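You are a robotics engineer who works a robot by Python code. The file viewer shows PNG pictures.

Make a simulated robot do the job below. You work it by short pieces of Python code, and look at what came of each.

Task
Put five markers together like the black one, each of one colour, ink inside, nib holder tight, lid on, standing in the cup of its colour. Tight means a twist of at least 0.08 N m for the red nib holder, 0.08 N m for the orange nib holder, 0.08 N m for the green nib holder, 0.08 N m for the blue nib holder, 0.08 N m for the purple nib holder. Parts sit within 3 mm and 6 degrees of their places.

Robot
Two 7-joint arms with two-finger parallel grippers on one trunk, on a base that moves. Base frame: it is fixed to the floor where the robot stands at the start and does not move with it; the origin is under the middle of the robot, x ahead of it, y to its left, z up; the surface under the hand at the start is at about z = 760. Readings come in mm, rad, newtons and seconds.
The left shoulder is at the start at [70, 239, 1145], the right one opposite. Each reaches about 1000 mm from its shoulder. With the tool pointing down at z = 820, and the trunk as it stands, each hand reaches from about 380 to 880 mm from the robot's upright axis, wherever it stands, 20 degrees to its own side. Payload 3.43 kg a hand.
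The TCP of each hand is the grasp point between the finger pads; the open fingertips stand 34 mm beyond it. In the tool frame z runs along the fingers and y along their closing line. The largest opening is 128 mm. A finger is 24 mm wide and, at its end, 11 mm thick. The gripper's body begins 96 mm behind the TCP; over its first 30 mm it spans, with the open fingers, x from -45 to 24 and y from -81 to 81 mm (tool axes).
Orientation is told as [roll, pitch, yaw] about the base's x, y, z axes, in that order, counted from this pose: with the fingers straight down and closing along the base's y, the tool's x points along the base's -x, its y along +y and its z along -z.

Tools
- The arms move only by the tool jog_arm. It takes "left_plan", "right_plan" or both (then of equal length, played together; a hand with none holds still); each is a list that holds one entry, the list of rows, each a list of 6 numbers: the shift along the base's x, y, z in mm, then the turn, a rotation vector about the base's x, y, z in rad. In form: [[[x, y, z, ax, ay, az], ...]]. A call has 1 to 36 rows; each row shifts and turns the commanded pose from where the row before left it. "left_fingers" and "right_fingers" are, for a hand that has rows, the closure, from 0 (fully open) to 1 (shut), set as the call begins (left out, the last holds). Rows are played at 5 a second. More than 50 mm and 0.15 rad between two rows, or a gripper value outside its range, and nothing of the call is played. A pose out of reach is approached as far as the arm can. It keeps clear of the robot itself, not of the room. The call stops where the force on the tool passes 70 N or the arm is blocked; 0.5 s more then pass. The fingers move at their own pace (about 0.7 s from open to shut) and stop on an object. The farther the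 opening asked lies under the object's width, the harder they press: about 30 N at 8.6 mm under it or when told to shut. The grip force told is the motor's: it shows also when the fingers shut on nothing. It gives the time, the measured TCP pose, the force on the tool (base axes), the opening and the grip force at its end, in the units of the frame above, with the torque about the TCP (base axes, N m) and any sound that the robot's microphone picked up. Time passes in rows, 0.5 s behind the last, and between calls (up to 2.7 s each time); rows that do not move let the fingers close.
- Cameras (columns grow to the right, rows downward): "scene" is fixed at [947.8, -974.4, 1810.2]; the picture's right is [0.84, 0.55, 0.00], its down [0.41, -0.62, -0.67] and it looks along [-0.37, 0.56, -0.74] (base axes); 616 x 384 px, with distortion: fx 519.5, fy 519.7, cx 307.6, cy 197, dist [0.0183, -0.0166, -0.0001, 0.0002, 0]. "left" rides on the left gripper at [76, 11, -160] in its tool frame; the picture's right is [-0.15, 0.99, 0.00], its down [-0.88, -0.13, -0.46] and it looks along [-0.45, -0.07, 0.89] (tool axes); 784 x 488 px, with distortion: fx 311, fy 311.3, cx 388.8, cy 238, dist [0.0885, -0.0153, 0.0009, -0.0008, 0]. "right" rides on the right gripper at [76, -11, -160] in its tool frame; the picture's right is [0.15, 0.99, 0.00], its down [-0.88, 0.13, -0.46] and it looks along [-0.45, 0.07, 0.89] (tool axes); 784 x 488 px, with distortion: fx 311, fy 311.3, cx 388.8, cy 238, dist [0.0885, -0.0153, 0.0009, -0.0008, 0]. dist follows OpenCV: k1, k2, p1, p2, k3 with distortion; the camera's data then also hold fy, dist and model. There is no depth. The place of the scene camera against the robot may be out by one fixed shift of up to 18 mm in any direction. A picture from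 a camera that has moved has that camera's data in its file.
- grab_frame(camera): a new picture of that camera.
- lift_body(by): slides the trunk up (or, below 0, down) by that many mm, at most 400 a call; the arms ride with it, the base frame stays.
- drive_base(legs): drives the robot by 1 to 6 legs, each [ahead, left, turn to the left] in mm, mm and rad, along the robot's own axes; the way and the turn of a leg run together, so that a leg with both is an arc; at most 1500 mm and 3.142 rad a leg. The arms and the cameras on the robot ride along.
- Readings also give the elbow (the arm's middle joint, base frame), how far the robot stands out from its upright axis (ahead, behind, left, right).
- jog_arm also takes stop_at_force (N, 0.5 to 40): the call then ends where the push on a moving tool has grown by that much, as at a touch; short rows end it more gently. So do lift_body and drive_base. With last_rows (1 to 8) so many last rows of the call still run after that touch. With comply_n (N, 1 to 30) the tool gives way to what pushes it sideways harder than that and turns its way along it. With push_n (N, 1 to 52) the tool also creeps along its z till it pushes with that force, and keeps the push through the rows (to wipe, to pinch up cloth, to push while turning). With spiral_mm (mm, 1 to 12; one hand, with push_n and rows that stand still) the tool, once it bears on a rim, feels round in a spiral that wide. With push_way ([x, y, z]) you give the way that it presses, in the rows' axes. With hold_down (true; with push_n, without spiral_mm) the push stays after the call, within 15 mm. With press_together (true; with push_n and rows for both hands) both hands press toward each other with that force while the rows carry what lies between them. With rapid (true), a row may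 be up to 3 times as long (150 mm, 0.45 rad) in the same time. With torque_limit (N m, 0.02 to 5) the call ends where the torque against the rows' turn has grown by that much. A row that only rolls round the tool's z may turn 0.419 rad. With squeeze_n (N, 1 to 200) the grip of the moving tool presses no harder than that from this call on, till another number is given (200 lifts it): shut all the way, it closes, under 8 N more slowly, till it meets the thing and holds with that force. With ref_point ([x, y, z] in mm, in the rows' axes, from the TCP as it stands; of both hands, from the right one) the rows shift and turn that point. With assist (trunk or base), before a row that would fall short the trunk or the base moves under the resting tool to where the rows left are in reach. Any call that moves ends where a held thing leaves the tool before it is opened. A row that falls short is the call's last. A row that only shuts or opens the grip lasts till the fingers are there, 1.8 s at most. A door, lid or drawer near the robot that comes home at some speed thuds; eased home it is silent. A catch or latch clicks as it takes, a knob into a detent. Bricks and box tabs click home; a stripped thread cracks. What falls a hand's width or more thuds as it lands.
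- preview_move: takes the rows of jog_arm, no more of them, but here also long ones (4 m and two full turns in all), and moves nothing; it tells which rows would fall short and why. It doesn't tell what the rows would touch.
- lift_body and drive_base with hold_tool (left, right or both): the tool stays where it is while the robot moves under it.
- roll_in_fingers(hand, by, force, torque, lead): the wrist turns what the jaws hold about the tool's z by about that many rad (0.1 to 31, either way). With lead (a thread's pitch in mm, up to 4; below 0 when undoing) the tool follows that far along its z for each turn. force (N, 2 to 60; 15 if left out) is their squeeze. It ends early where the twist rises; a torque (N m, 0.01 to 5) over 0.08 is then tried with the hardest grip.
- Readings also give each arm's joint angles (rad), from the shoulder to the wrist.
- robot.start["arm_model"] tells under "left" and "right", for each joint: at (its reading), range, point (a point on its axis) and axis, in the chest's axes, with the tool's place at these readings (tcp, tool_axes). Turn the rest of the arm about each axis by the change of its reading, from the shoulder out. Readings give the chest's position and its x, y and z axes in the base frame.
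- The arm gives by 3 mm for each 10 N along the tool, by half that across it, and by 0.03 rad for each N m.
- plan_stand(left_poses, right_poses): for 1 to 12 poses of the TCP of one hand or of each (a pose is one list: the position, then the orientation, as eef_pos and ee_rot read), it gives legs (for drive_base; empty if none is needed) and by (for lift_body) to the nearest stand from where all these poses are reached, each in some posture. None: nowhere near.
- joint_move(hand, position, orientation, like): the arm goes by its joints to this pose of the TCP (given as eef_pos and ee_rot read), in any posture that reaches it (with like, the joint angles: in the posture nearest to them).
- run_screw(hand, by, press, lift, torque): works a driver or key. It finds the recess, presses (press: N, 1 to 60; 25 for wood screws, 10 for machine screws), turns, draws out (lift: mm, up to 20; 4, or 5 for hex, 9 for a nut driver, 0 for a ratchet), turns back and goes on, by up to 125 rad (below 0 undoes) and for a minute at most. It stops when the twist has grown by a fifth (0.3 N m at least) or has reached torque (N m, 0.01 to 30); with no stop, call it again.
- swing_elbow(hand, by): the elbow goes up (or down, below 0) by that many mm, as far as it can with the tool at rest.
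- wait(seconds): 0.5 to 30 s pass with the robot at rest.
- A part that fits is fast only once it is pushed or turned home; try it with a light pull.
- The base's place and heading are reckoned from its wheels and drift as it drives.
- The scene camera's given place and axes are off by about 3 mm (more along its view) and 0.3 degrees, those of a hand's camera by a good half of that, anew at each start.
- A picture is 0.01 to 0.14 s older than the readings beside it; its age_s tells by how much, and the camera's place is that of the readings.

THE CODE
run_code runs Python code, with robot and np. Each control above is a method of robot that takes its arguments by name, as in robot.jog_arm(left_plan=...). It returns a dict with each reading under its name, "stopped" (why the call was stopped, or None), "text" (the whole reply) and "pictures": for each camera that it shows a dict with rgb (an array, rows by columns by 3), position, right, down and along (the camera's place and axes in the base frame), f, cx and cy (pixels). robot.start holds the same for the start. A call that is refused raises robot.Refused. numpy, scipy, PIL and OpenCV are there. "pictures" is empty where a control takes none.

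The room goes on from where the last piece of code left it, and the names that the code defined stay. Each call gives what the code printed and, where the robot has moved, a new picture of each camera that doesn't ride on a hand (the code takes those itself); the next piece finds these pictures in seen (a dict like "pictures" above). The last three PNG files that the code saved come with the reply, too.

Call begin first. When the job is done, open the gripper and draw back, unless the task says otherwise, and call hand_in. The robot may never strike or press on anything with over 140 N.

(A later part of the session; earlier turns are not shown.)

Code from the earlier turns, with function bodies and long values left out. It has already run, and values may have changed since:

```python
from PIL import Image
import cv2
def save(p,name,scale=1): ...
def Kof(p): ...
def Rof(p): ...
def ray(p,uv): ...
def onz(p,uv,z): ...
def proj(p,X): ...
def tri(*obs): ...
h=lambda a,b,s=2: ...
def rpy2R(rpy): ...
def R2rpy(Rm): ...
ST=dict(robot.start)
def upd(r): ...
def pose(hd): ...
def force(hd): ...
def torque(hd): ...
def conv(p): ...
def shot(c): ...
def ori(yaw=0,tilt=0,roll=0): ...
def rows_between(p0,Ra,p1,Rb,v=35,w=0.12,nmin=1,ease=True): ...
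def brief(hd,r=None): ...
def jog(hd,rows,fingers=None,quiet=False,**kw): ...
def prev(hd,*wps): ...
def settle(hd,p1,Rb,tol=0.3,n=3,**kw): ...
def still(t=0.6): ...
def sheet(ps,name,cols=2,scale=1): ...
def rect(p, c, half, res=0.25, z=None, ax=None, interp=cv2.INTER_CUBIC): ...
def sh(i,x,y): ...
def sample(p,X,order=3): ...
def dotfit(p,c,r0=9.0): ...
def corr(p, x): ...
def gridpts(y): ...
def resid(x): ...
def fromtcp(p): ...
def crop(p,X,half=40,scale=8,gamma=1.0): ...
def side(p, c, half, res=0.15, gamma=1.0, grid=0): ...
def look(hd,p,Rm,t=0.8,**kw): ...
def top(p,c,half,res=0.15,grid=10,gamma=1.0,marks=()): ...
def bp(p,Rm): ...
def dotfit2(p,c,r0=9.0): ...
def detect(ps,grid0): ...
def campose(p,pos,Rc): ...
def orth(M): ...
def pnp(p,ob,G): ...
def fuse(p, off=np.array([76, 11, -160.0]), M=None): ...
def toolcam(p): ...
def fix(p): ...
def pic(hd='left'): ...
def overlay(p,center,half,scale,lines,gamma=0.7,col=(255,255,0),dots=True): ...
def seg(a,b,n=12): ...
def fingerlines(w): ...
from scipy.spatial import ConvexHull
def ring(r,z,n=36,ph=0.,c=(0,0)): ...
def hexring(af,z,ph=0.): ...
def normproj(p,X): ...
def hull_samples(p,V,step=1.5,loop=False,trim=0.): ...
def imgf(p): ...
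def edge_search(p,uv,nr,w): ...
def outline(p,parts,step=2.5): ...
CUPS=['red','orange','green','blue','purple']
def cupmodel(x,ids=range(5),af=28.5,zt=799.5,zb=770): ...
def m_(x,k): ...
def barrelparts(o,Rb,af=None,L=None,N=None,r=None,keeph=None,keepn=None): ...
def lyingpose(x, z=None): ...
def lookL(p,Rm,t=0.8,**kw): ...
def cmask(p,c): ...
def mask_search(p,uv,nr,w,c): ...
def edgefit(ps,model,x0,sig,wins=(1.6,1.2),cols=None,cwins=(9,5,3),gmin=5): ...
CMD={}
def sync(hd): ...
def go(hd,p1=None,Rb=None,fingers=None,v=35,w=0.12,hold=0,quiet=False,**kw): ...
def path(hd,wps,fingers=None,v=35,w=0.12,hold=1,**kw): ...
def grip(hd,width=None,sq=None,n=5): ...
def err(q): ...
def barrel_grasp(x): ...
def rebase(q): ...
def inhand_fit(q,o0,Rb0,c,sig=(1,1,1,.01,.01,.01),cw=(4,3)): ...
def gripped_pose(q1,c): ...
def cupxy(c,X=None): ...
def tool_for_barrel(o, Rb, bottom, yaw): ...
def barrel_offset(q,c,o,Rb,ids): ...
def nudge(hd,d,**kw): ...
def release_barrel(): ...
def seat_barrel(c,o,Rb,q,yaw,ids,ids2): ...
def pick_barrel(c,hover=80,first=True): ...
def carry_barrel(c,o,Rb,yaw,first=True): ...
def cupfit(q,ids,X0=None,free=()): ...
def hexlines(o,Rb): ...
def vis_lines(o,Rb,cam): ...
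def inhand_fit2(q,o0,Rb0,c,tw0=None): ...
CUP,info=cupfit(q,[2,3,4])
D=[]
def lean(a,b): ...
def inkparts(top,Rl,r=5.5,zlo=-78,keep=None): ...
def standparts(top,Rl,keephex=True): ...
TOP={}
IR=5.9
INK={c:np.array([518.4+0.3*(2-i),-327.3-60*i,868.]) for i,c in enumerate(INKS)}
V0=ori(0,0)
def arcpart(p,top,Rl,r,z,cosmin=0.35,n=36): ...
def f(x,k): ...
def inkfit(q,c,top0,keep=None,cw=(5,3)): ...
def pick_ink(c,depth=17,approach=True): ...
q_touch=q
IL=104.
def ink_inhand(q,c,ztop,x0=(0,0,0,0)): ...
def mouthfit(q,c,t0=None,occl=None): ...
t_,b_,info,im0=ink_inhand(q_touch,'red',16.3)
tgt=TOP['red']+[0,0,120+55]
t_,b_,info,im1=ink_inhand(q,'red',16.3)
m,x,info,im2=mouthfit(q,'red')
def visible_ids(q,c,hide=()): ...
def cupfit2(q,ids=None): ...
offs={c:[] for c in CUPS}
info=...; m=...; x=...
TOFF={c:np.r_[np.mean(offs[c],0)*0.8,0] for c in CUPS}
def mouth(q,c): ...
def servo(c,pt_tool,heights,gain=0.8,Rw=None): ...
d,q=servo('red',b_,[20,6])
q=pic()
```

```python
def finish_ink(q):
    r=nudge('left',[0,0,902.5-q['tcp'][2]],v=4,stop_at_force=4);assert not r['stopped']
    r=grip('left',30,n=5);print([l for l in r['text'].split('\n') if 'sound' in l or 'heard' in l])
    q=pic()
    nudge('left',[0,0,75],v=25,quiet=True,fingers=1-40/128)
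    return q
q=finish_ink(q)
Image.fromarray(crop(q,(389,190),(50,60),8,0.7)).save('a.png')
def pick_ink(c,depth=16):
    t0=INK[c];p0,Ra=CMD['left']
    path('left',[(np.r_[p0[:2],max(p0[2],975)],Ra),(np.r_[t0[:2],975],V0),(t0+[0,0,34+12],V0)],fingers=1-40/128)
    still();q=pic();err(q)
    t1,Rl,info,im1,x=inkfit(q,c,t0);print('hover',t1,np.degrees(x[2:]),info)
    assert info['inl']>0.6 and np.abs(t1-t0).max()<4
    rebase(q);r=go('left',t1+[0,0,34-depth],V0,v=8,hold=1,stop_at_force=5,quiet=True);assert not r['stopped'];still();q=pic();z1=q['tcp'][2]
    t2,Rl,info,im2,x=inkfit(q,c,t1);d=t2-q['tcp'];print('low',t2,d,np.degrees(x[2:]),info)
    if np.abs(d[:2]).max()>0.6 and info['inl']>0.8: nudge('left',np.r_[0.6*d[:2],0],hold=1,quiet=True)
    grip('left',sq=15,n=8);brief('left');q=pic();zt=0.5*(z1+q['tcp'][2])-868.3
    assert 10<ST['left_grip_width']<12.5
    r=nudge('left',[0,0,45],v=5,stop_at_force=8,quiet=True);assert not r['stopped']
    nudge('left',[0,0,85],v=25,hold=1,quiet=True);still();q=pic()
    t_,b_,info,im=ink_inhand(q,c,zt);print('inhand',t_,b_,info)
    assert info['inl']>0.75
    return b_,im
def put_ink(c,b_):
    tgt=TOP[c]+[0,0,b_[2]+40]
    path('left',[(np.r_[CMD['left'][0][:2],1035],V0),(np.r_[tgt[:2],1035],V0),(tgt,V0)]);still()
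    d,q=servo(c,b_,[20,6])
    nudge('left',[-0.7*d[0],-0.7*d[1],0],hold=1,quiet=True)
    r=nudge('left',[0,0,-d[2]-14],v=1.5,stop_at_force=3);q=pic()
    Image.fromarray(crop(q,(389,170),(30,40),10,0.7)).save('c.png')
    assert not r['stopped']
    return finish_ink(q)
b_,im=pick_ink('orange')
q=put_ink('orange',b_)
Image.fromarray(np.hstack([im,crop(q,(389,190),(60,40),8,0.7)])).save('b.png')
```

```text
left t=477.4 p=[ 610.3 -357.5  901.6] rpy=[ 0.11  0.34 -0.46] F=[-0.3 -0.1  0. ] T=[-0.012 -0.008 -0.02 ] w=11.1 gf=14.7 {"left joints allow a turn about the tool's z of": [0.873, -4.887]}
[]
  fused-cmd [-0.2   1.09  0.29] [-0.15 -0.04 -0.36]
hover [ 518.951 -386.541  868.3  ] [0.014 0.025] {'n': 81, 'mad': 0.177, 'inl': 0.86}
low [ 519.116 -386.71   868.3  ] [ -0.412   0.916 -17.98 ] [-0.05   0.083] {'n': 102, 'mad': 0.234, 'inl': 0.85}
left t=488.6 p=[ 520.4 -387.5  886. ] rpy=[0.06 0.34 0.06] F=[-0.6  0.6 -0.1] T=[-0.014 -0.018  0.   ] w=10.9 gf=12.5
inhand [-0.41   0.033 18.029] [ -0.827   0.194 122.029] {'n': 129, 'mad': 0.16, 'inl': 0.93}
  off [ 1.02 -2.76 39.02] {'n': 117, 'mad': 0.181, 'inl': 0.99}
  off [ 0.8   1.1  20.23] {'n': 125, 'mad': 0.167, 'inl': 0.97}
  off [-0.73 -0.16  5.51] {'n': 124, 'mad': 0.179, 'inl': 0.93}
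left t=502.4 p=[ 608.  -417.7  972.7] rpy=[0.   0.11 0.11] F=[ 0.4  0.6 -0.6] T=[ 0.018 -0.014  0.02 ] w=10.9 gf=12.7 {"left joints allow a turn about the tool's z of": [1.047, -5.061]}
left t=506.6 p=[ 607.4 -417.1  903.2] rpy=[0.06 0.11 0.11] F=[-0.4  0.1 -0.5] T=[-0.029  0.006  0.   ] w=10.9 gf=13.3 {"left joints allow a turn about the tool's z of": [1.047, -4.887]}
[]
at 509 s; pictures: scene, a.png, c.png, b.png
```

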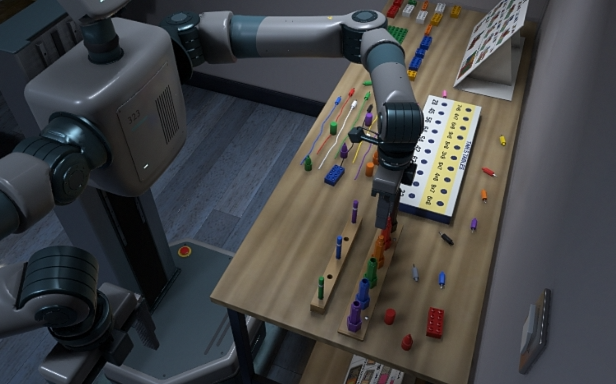

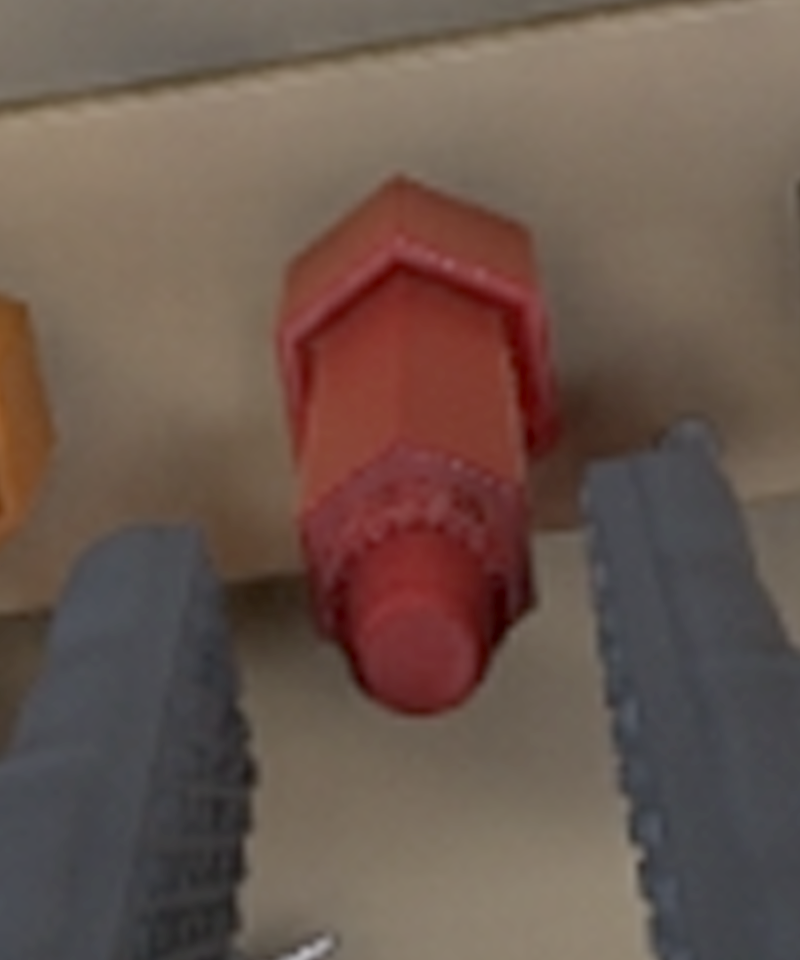

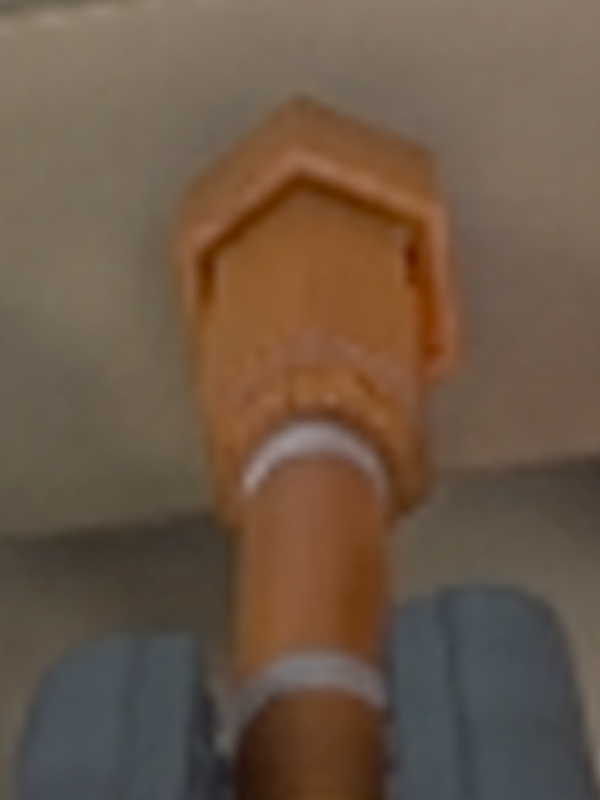

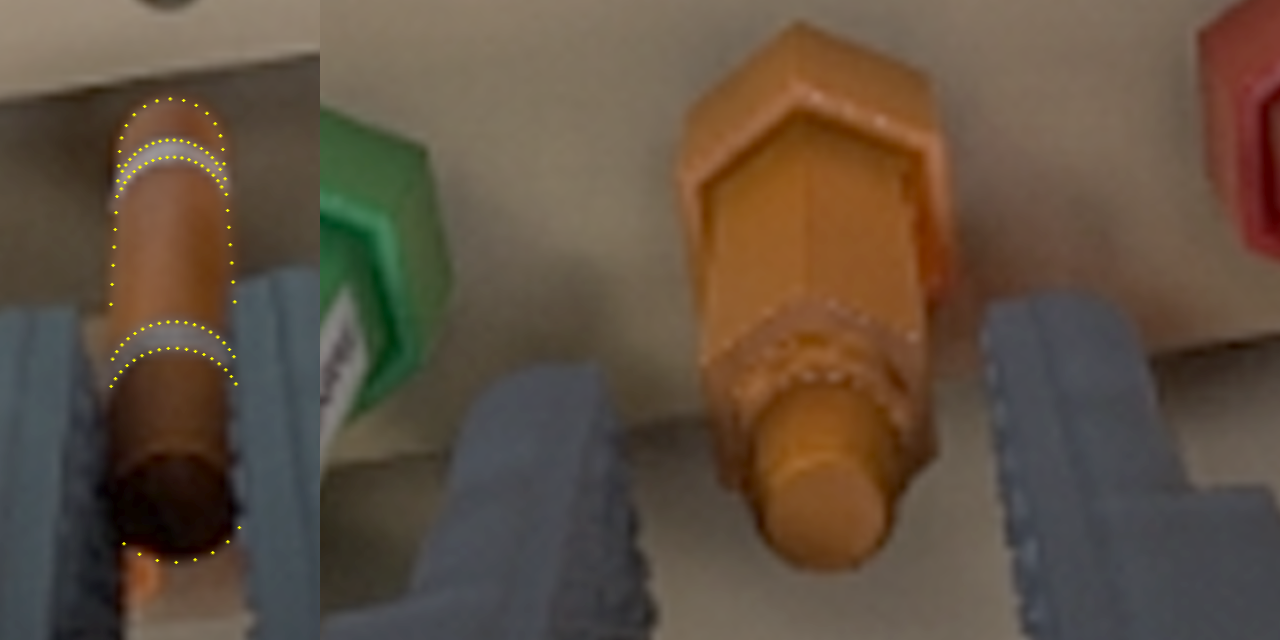

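```python
ims=[]
for c in ('green','blue','purple'):
    print('==',c)
    b_,im=pick_ink(c)
    q=put_ink(c,b_)
    ims+=[im,crop(q,(389,190),(25,40),8,0.7)]
    Image.fromarray(np.hstack(ims)).save('b.png')
```

```text
== green
  fused-cmd [-2.04 -1.26 -1.47] [0.11 0.17 0.11]
hover [ 517.487 -566.661  868.3  ] [0.035 0.071] {'n': 83, 'mad': 0.147, 'inl': 0.9}
low [ 518.179 -567.233  868.3  ] [ -0.756   0.361 -19.506] [0.036 0.101] {'n': 101, 'mad': 0.139, 'inl': 0.96}
left t=518.5 p=[ 519.  -566.9  889.2] rpy=[-0.06 -0.23  0.11] F=[-0.1 -0.1  0. ] T=[ 0.029 -0.006  0.02 ] w=10.8 gf=13.8
inhand [ 0.043  0.001 19.93 ] [ -0.181   0.122 123.93 ] {'n': 129, 'mad': 0.155, 'inl': 0.89}
  off [ 2.06 -0.52 42.29] {'n': 106, 'mad': 0.145, 'inl': 0.97}
  off [ 1.43 -1.17 18.6 ] {'n': 113, 'mad': 0.129, 'inl': 0.97}
  off [-0.28  0.74  7.12] {'n': 116, 'mad': 0.141, 'inl': 0.96}
left t=532.9 p=[ 607.7 -478.   974.6] rpy=[-0.06 -0.23  0.11] F=[-0.2 -0.1  0.8] T=[-0.01   0.002  0.   ] w=10.8 gf=13.4 {"left joints allow a turn about the tool's z of": [1.047, -5.411]}
left t=537.1 p=[ 606.9 -476.7  902.7] rpy=[-0.06 -0.23  0.11] F=[-0.6 -1.1 -0.3] T=[-0.031 -0.004  0.02 ] w=10.8 gf=14.2 {"left joints allow a turn about the tool's z of": [1.047, -4.887]}
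[]
== blue
  fused-cmd [ 1.33  1.05 -0.02] [ 0.01 -0.11  0.17]
hover [ 518.266 -446.846  868.3  ] [-0.011  0.029] {'n': 81, 'mad': 0.13, 'inl': 0.93}
low [ 518.082 -446.856  868.3  ] [ -0.53    0.891 -19.151] [-0.038  0.011] {'n': 101, 'mad': 0.146, 'inl': 0.94}
left t=548.5 p=[ 520.3 -446.5  888.1] rpy=[ 0.06  0.17 -0.29] F=[ 0.5  0.1 -0.2] T=[-0.002 -0.01   0.03 ] w=10.7 gf=14.8
inhand [ 0.526  0.045 19.325] [  0.076   0.208 123.325] {'n': 129, 'mad': 0.153, 'inl': 0.94}
  off [ 0.78 -2.73 41.31] {'n': 118, 'mad': 0.124, 'inl': 0.97}
  off [ 0.42 -0.71 20.31] {'n': 124, 'mad': 0.159, 'inl': 0.96}
  off [-0.07  0.97  5.98] {'n': 130, 'mad': 0.136, 'inl': 0.97}
left t=562.5 p=[ 609.  -538.7  974.6] rpy=[-0.17  0.06 -0.34] F=[-0.5  0.2  0.1] T=[-0.022 -0.006  0.   ] w=10.7 gf=15.0 {"left joints allow a turn about the tool's z of": [1.047, -5.411]}
left t=567.1 p=[ 609.2 -537.8  902.4] rpy=[-0.06  0.06 -0.34] F=[-0.1 -0.3 -0.1] T=[ 0.015 -0.024  0.02 ] w=10.7 gf=15.5 {"left joints allow a turn about the tool's z of": [1.047, -4.887]}
[]
== purple
  fused-cmd [ 0.03 -2.24  2.07] [ 0.16  0.09 -0.36]
hover [ 519.127 -327.3    868.3  ] [0.008 0.026] {'n': 81, 'mad': 0.112, 'inl': 0.89}
low [ 519.311 -327.288  868.3  ] [ -1.913  -0.287 -17.848] [0.064 0.007] {'n': 102, 'mad': 0.126, 'inl': 0.92}
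left t=579.2 p=[ 520.6 -327.   885.5] rpy=[-0.17 -0.17  0.06] F=[0.1 0.1 0.5] T=[ 0.004  0.02  -0.02 ] w=10.8 gf=14.7
inhand [ 0.36   0.02  17.583] [  0.081  -0.003 121.583] {'n': 129, 'mad': 0.127, 'inl': 0.93}
  off [ 2.21 -0.26 39.23] {'n': 131, 'mad': 0.191, 'inl': 0.89}
  off [-0.46 -0.25 20.09] {'n': 139, 'mad': 0.117, 'inl': 0.88}
  off [0.58 0.26 4.51] {'n': 147, 'mad': 0.167, 'inl': 0.88}
left t=594.6 p=[ 607.4 -596.3  972.5] rpy=[-0.17 -0.17  0.06] F=[ 0.  -0.9  0. ] T=[-0.01   0.002  0.02 ] w=10.8 gf=14.4 {"left joints allow a turn about the tool's z of": [1.047, -5.061]}
left t=598.8 p=[ 607.6 -596.5  903.1] rpy=[-0.06 -0.29  0.06] F=[ 1.3  0.3 -0.2] T=[ 0.033 -0.038  0.   ] w=10.8 gf=15.3 {"left joints allow a turn about the tool's z of": [1.047, -4.887]}
[]
at 602 s; pictures: scene, c.png
```

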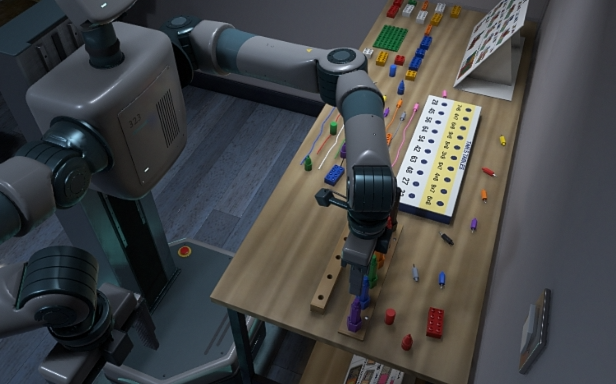

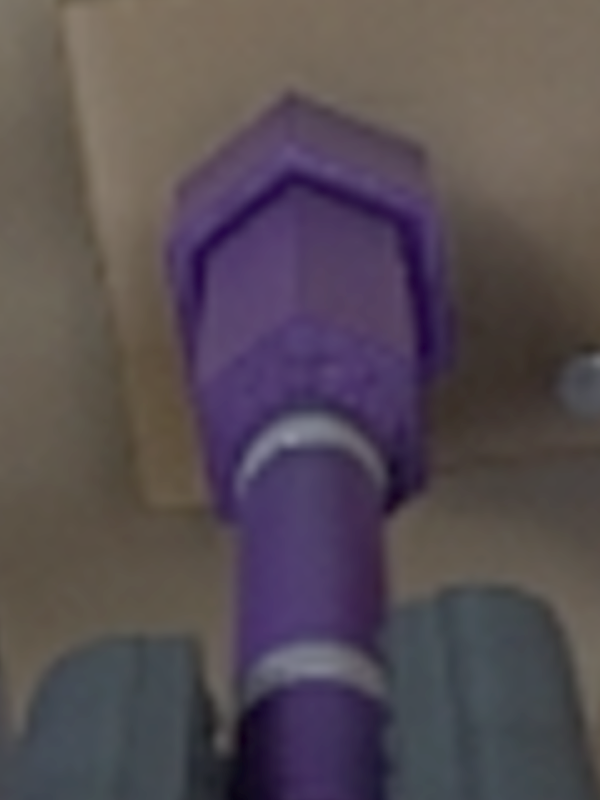

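```python
def sideview(s_=-447,z=915,n=535,t=45):
    p0,Ra=CMD['left']
    path('left',[(np.r_[p0[:2],max(p0[2],1000)],Ra),([520,s_,1000],ori(0,15)),([n,s_,z],ori(0,t))],fingers=0);still();q=pic()
    return q
def rowpic(q,z=(790,925),res=0.25):
    X,info,_=cupfit2(q);print(X,info)
    c=np.array([X[0],X[1]+30,(z[0]+z[1])/2+X[2]-0.5])
    im,G=rect(q,c,(185,(z[1]-z[0])/2),res,ax=(np.array([-np.sin(-X[3])*1,-1.,0]),np.array([0,0,-1.])))
    im=np.ascontiguousarray((255*(im/255.)**0.7).astype(np.uint8))
    for zz in range(z[0],z[1],10):
        y=int(round((z[1]-zz)/res));cv2.line(im,(0,y),(14,y),(255,255,255),1);cv2.putText(im,str(zz),(16,y+4),0,0.4,(255,255,0),1)
    return im
SV0=sideview(-478);save(SV0,'a.png',2);Image.fromarray(rowpic(SV0)).save('b.png')
```

```text
[ 608.113 -477.843    0.27    -0.005] {'n': 283, 'mad': 0.139, 'inl': 0.98}
at 605 s; pictures: scene, a.png, b.png
```

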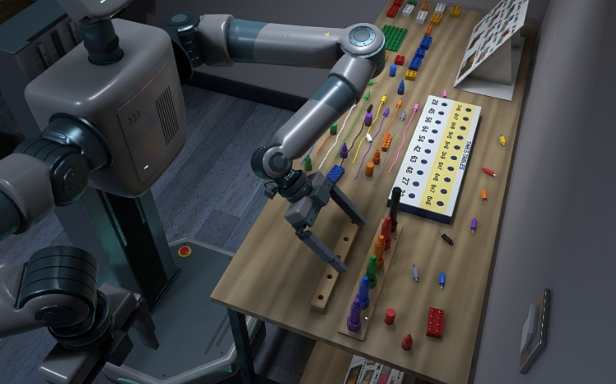

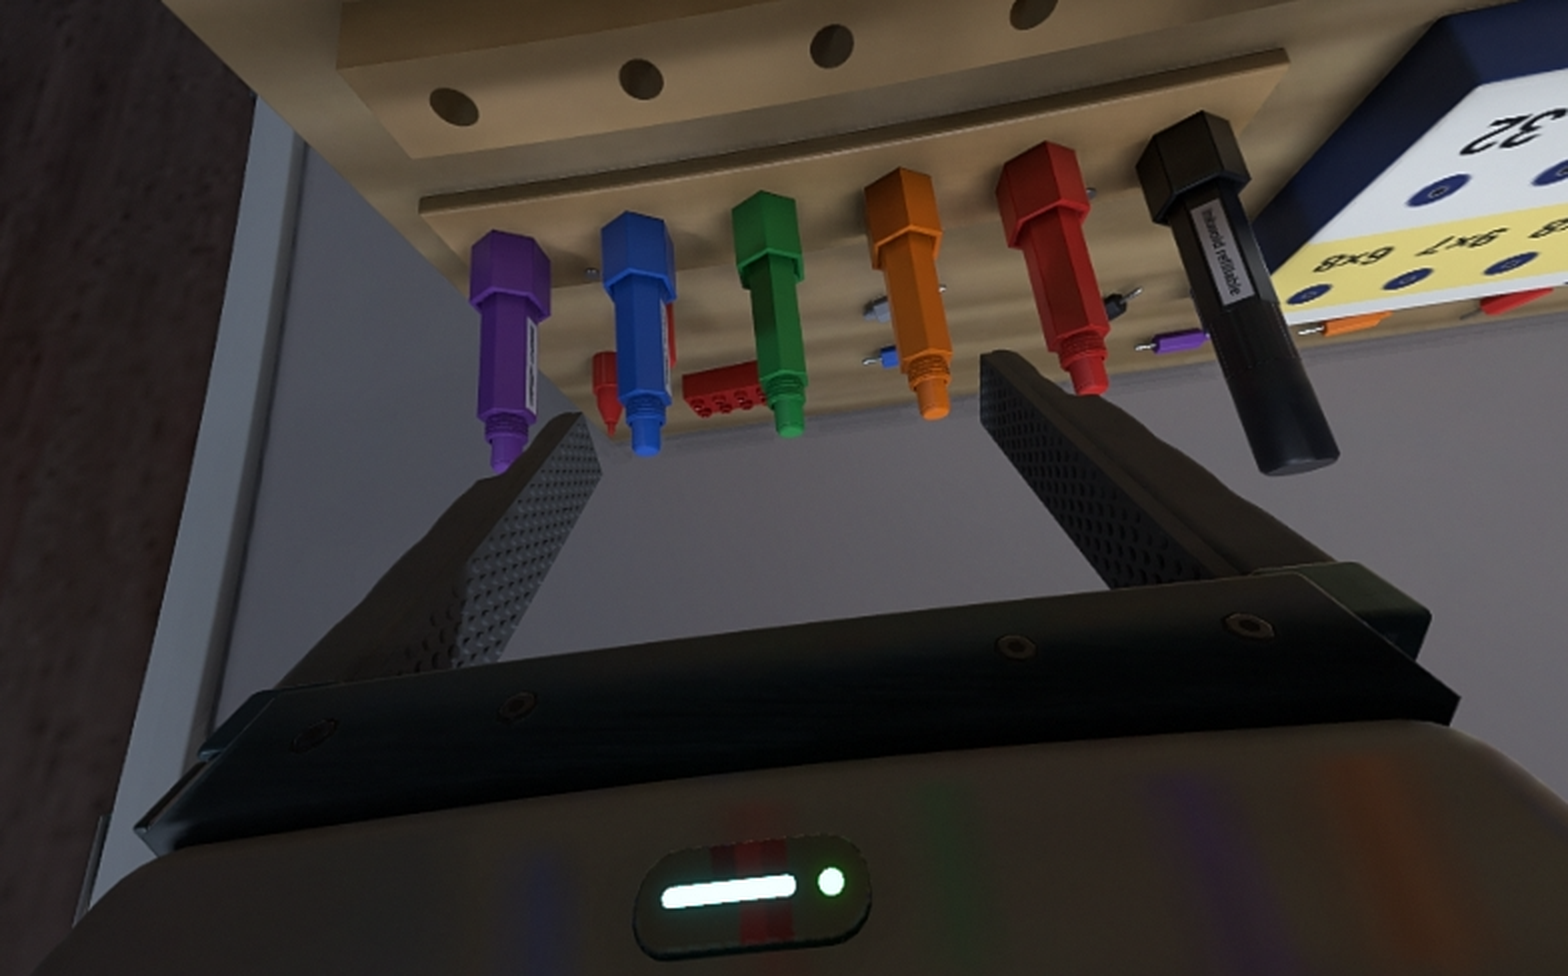

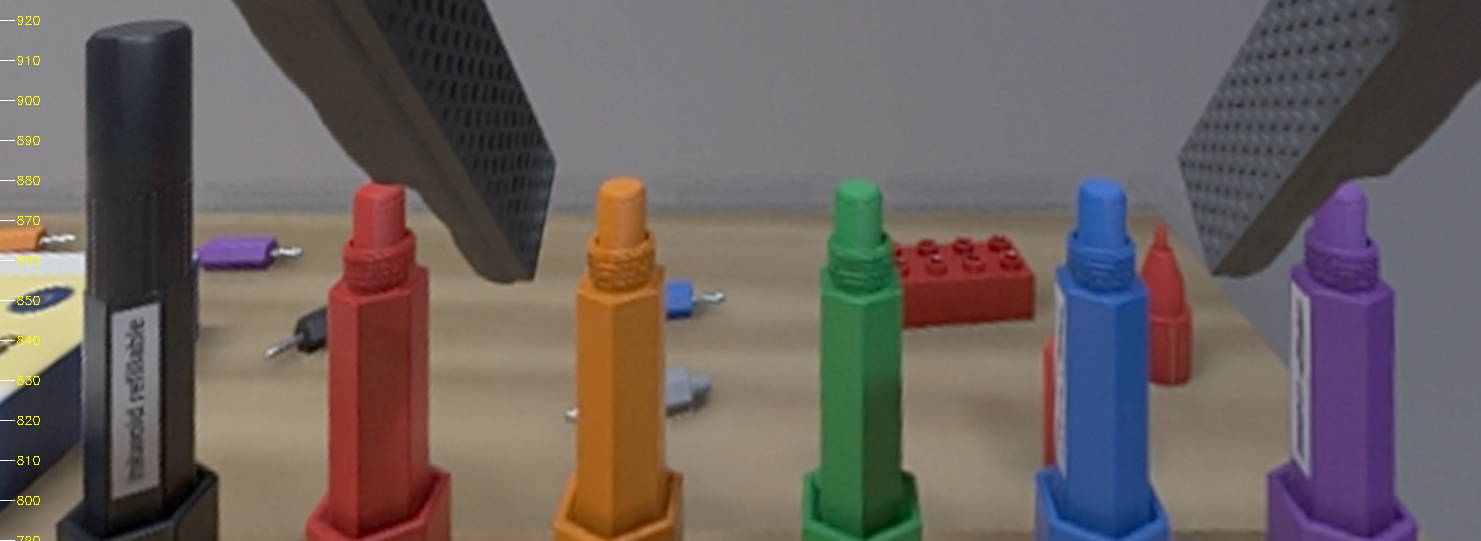

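```python
path('left',[([520,-470,1000],ori(0,15)),([480,-250,1000],V0)])
E=[]
for p_,y in (([470,-100,890],0),([440,-90,890],90),([420,-60,890],180),([400,40,890],90),([450,60,890],0)):
    path('left',[(p_,ori(y,0))]);still();E.append(pic())
save(E[0],'a.png',2);save(E[2],'b.png',2)
print(prev('left',([440,200,960],V0),([440,345,900],V0),([440,388,800],V0),([490,304,800],V0)))
```

```text
left hand would fall short: row 1, 2, 3, 4 (row 1: joint 7 at its end (1 is at the shoulder); short by 11.0 mm and 0.0 rad; another posture of the arm reaches the last pose; with assist the robot looks for a place from which the rows are in reach)
at 628 s; pictures: scene, a.png, b.png
```

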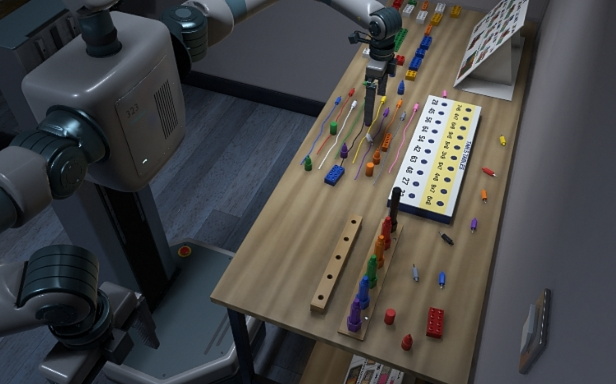

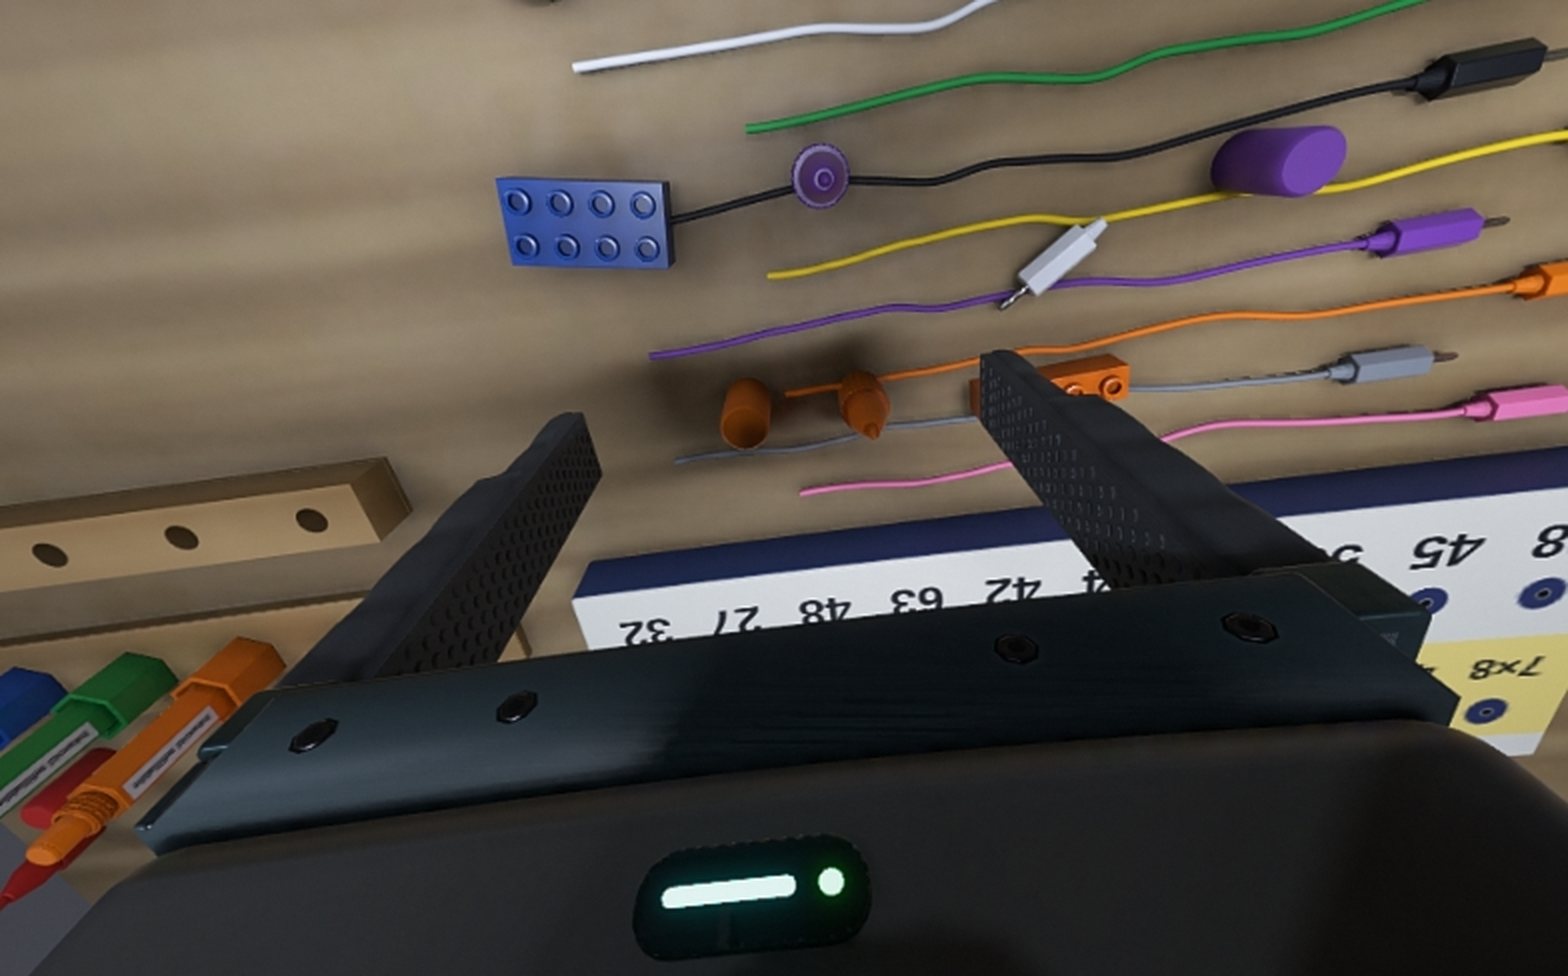

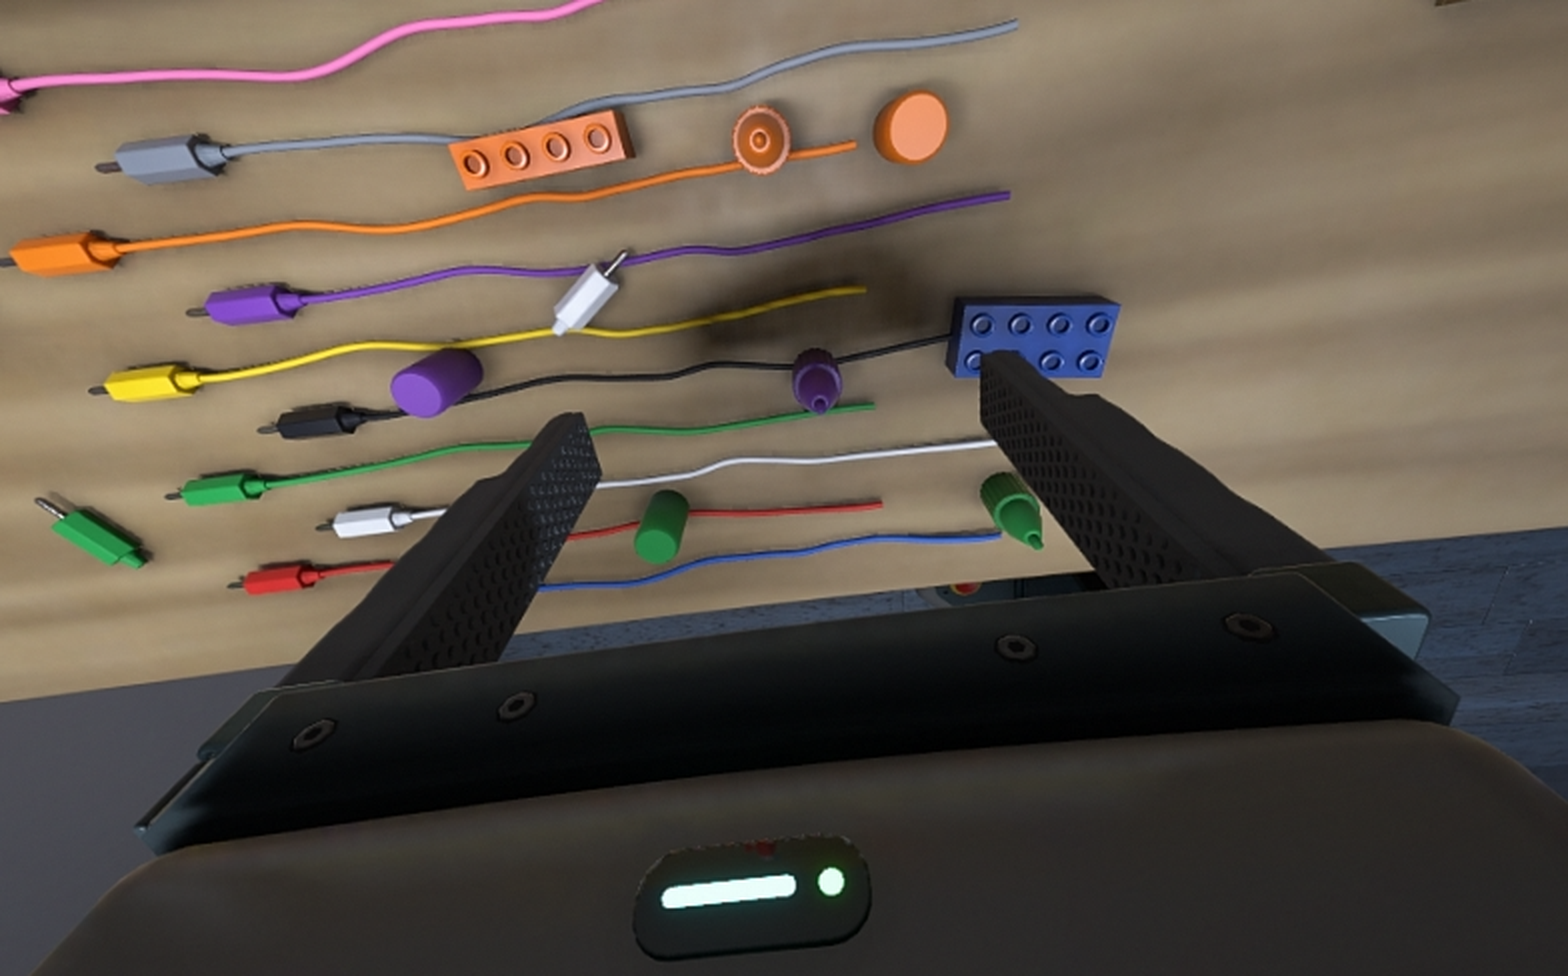

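```python
ND=dict(r=10.7,h=24.,r2=8.2,h2=33.,r3=3.8,h3=47.,r4=1.8,h4=55.)
def nibparts(p,o,Rl,d=None,keep=None,arcs=True):
    d=d or ND
    V=np.vstack([ring(d['r'],0,32),ring(d['r'],d['h'],32)])@Rl.T+o
    W=np.vstack([ring(d['r2'],d['h'],24),ring(d['r2'],d['h2'],24),ring(d['r3'],d['h3'],24)])@Rl.T+o
    T=np.vstack([ring(d['r4'],d['h3'],12),ring(d['r4'],d['h4']-1.5,12),ring(0.6,d['h4'],12)])@Rl.T+o
    def outside(X,others):
        u=normproj(p,X);k=np.ones(len(X),bool)
        for O in others:
            hl=ConvexHull(normproj(p,O));k&=(u@hl.equations[:,:2].T+hl.equations[:,2]).max(1)>0.7/311
        return k
    kk=(lambda X:np.ones(len(X),bool)) if keep is None else (lambda X:keep((X-o)@Rl))
    return [(V,lambda X,I,J,F:outside(X,[W,T])&kk(X),False),(W,lambda X,I,J,F:outside(X,[V,T])&kk(X),False),(T,lambda X,I,J,F:outside(X,[V,W])&kk(X),False)]
LD=dict(r=10.6,h=38.)
def lidparts(p,o,Rl,d=None,keep=None):
    d=d or LD
    V=np.vstack([ring(d['r'],0,32),ring(d['r'],d['h']-1,32),ring(d['r']-0.8,d['h'],32)])@Rl.T+o
    return [(V,None if keep is None else (lambda X,I,J,F:keep((X-o)@Rl)),False)]
NIB={'green':[334,-149],'purple':[409,-70],'orange':[505,-62],'blue':[490,304],'red':[735,-585]}
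LID={'green':[351,24],'purple':[431,92],'orange':[500,-116],'blue':[440,388],'red':[685,-538]}
I3=np.eye(3)
def blob(p,c,guess,z,rad=25):
    m=cmask(p,c)>0.5;m=cv2.morphologyEx(m.astype(np.uint8),cv2.MORPH_OPEN,np.ones((7,7),np.uint8))
    n,lab,st,cen=cv2.connectedComponentsWithStats(m)
    pts=[onz(p,cen[i],z) for i in range(1,n) if st[i,4]>80]
    if not pts: return None
    d=[np.linalg.norm(a[:2]-guess[:2]) for a in pts];k=int(np.argmin(d))
    return pts[k] if d[k]<rad else None
ims=[]
for c,ps in (('purple',[E[0],E[2],E[3],E[4]]),('orange',[E[0],E[2],E[3],E[4]]),('green',[E[2],E[1]])):
    g=blob(ps[0],c,np.array(NIB[c]),780);print(c,g)
    f=lambda x,k:nibparts(ps[k],np.r_[x[:2],760.3],I3,dict(zip(ND,x[2:])))
    x,info=edgefit(ps,f,np.r_[g[:2],list(ND.values())],[3,3,.3,1,.5,2,.5,2,.4,2],cols=c,cwins=(5,3));print(x,info);NIB[c]=x[:2]
    ims+=[overlay(p,np.r_[x[:2],785],(30,30),5,outline(p,f(x,k))) for k,p in enumerate(ps)]
for c,ps in (('purple',[E[0],E[2],E[4]]),('orange',[E[0],E[2],E[4]]),('green',[E[2],E[3]])):
    g=blob(ps[0],c,np.array(LID[c]),779);print(c,g)
    f=lambda x,k:lidparts(ps[k],np.r_[x[:2],760.3],I3,dict(zip(LD,x[2:])))
    x,info=edgefit(ps,f,np.r_[g[:2],list(LD.values())],[3,3,.3,2],cols=c,cwins=(5,3));print(x,info);LID[c]=x[:2]
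sheet(ims,'a.png',5)
```

```text
purple [406.378 -71.175 780.   ]
[406.673 -71.847  10.468  23.868   8.216  33.08    3.768  46.842   1.81   54.604] {'n': 221, 'mad': 0.48, 'inl': 0.65}
orange [500.011 -63.986 780.   ]
[503.327 -63.177  10.693  24.056   8.212  33.161   3.802  47.101   1.751  54.913] {'n': 217, 'mad': 0.413, 'inl': 0.64}
green [ 327.46  -160.777  780.   ]
[ 327.365 -160.748   10.851   24.264    8.268   33.431    3.758   46.64     1.803   54.572] {'n': 118, 'mad': 0.206, 'inl': 0.89}
purple [430.419  96.447 779.   ]
[430.899  94.696  10.821  36.352] {'n': 246, 'mad': 0.346, 'inl': 0.69}
orange [ 497.962 -117.411  779.   ]
[ 498.658 -117.421   10.555   37.047] {'n': 188, 'mad': 0.338, 'inl': 0.66}
green [340.353  15.787 779.   ]
[342.24   14.343  10.884  37.505] {'n': 128, 'mad': 0.209, 'inl': 0.93}
at 628 s; pictures: a.png
```

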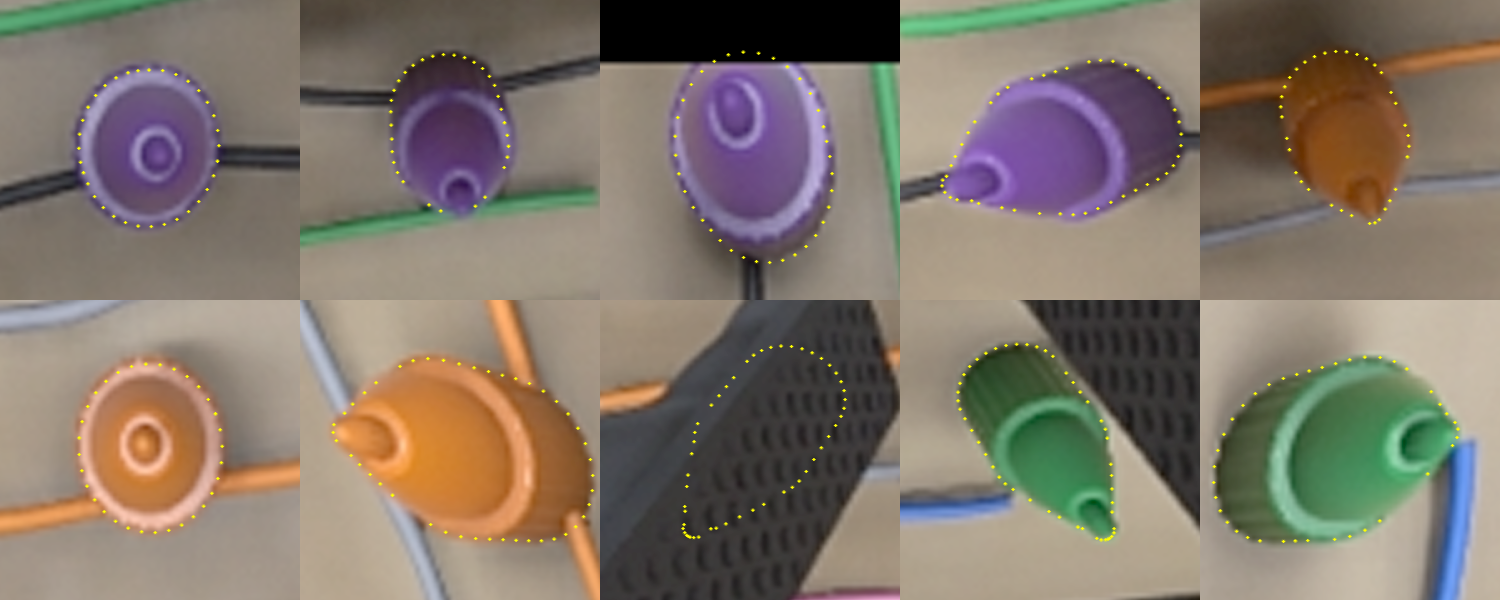

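```python
ND.update(r=10.8,h=24.,r2=8.2,h2=33.,r3=3.8,h3=47.,r4=1.8,h4=54.8);LD.update(r=10.8,h=37.6)
ZT=760.3
def partfit(q,kind,c,xy0,z=ZT,keep=None,cw=(6,3),sig=3):
    parts=nibparts if kind=='nib' else lidparts
    f=lambda x,k:parts(q,np.r_[x[:2],z],I3,keep=keep)
    x,info=edgefit(q,f,xy0[:2],[sig,sig],cols=c,cwins=cw,wins=(1.4,1.1),gmin=3)
    return np.r_[x,z],info,overlay(q,np.r_[x,z+25],(32,42),5,outline(q,f(x,0)))
def part_inhand(q,kind,c,zb,x0=(0,0)):
    # base ring at tool z = zb, axis along -tool z
    pt=toolcam(q);parts=nibparts if kind=='nib' else lidparts;Rl=np.diag([1.,-1,-1])
    keep=lambda L:np.abs(L[:,1])<8.5
    f=lambda x,k:parts(pt,np.r_[x[:2],zb],Rl,keep=keep)
    x,info=edgefit(pt,f,x0,[2,.3],cols=c,cwins=(4,2.5),wins=(1.4,1.1),gmin=3)
    return np.r_[x,zb],info,overlay(pt,(392,222),(32,42),5,outline(pt,f(x,0)))
def pick_part(kind,c,yaw,ztip,sq,opening=38,tol=0.3,via=()):
    xy=np.array((NIB if kind=='nib' else LID)[c],float);Rg=ori(yaw,0);p0,Ra=CMD['left']
    path('left',list(via)+[(np.r_[xy,930],Rg),(np.r_[xy,862],Rg)],fingers=1-50/128);still();q=pic();err(q)
    g=blob(q,c,xy,780,14)
    o,info,im1=partfit(q,kind,c,xy if g is None else g);print('hover',xy,o,info)
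    assert info['inl']>0.7 and np.abs(o[:2]-xy).max()<12
    rebase(q);go('left',np.r_[o[:2],852],Rg,v=8,hold=3,fingers=1-opening/128,quiet=True)
    r=go('left',np.r_[o[:2],ztip+34],Rg,v=6,hold=1,stop_at_force=4,quiet=True);assert not r['stopped']
    zs=[]
    for it in range(4):
        still();q=pic();zs.append(q['tcp'][2]-CMD['left'][0][2])
        o,info,im2=partfit(q,kind,c,o if it==0 else q['tcp'],cw=(5,3));d=o-q['tcp'];print('  low',d.round(2),info)
        dt=q['Rt'].T@d
        if abs(dt[0])<tol and abs(dt[1])<0.6 or it==3: break
        nudge('left',np.r_[0.7*d[:2],0],hold=1,quiet=True)
    (NIB if kind=='nib' else LID)[c]=o[:2]
    grip('left',sq=sq,n=8);brief('left');q=pic();zs.append(q['tcp'][2]-CMD['left'][0][2])
    assert 19.5<ST['left_grip_width']<22.5
    zb=CMD['left'][0][2]+np.mean(zs)-ZT
    r=nudge('left',[0,0,20],v=4,stop_at_force=6,quiet=True);assert not r['stopped']
    nudge('left',[0,0,80],v=25,hold=1,quiet=True);still();q=pic()
    b,info,im3=part_inhand(q,kind,c,zb);print('inhand',b,info)
    Image.fromarray(np.hstack([im1,im2,im3])).save('pick.png')
    return b
b_=pick_part('nib','purple',180,766,12,via=[([430,0,930],ori(90,0))])
```

```text
fused-cmd [ 2.32  0.28 -0.57] [0.31 0.22 0.11]
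hover [406.673 -71.847] [401.136 -72.476 760.3  ] {'n': 57, 'mad': 0.599, 'inl': 0.51}
Traceback (most recent call last):
  File "code59", line 40, in <module>
    b_=pick_part('nib','purple',180,766,12,via=[([430,0,930],ori(90,0))])
  File "code59", line 21, in pick_part
    assert info['inl']>0.7 and np.abs(o[:2]-xy).max()<12
           ^^^^^^^^^^^^^^^^^^^^^^^^^^^^^^^^^^^^^^^^^^^^^
AssertionError
at 636 s; pictures: scene
```

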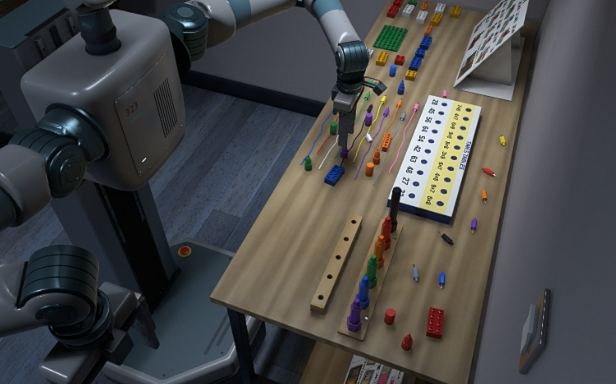

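```python
q=pic();c='purple'
o,info,im=partfit(q,'nib',c,NIB[c]);print(o,info)
qm=dict(q);qm['rgb']=np.dstack([(cmask(q,c)*255).astype(np.uint8)]*3)
Image.fromarray(np.hstack([im,overlay(q,np.r_[o[:2],785],(32,42),5,outline(q,nibparts(q,np.r_[NIB[c],ZT],I3))),crop(qm,np.r_[o[:2],785],(32,42),5)])).resize((1440,630)).save('a.png')
uv=proj(q,np.r_[NIB[c],785])[0].astype(int);print(q['rgb'][uv[1]-20:uv[1]+20:3,uv[0]])
```

```text
[401.258 -72.031 760.3  ] {'n': 56, 'mad': 0.945, 'inl': 0.38}
[[20  9 13]
 [30 14 24]
 [31 14 35]
 [29 12 40]
 [38 17 40]
 [42 20 42]
 [44 23 44]
 [43 23 43]
 [36 19 42]
 [32 17 43]
 [36 17 46]
 [26 14 40]
 [68 89 72]
 [99 91 78]]
at 636 s; pictures: a.png
```

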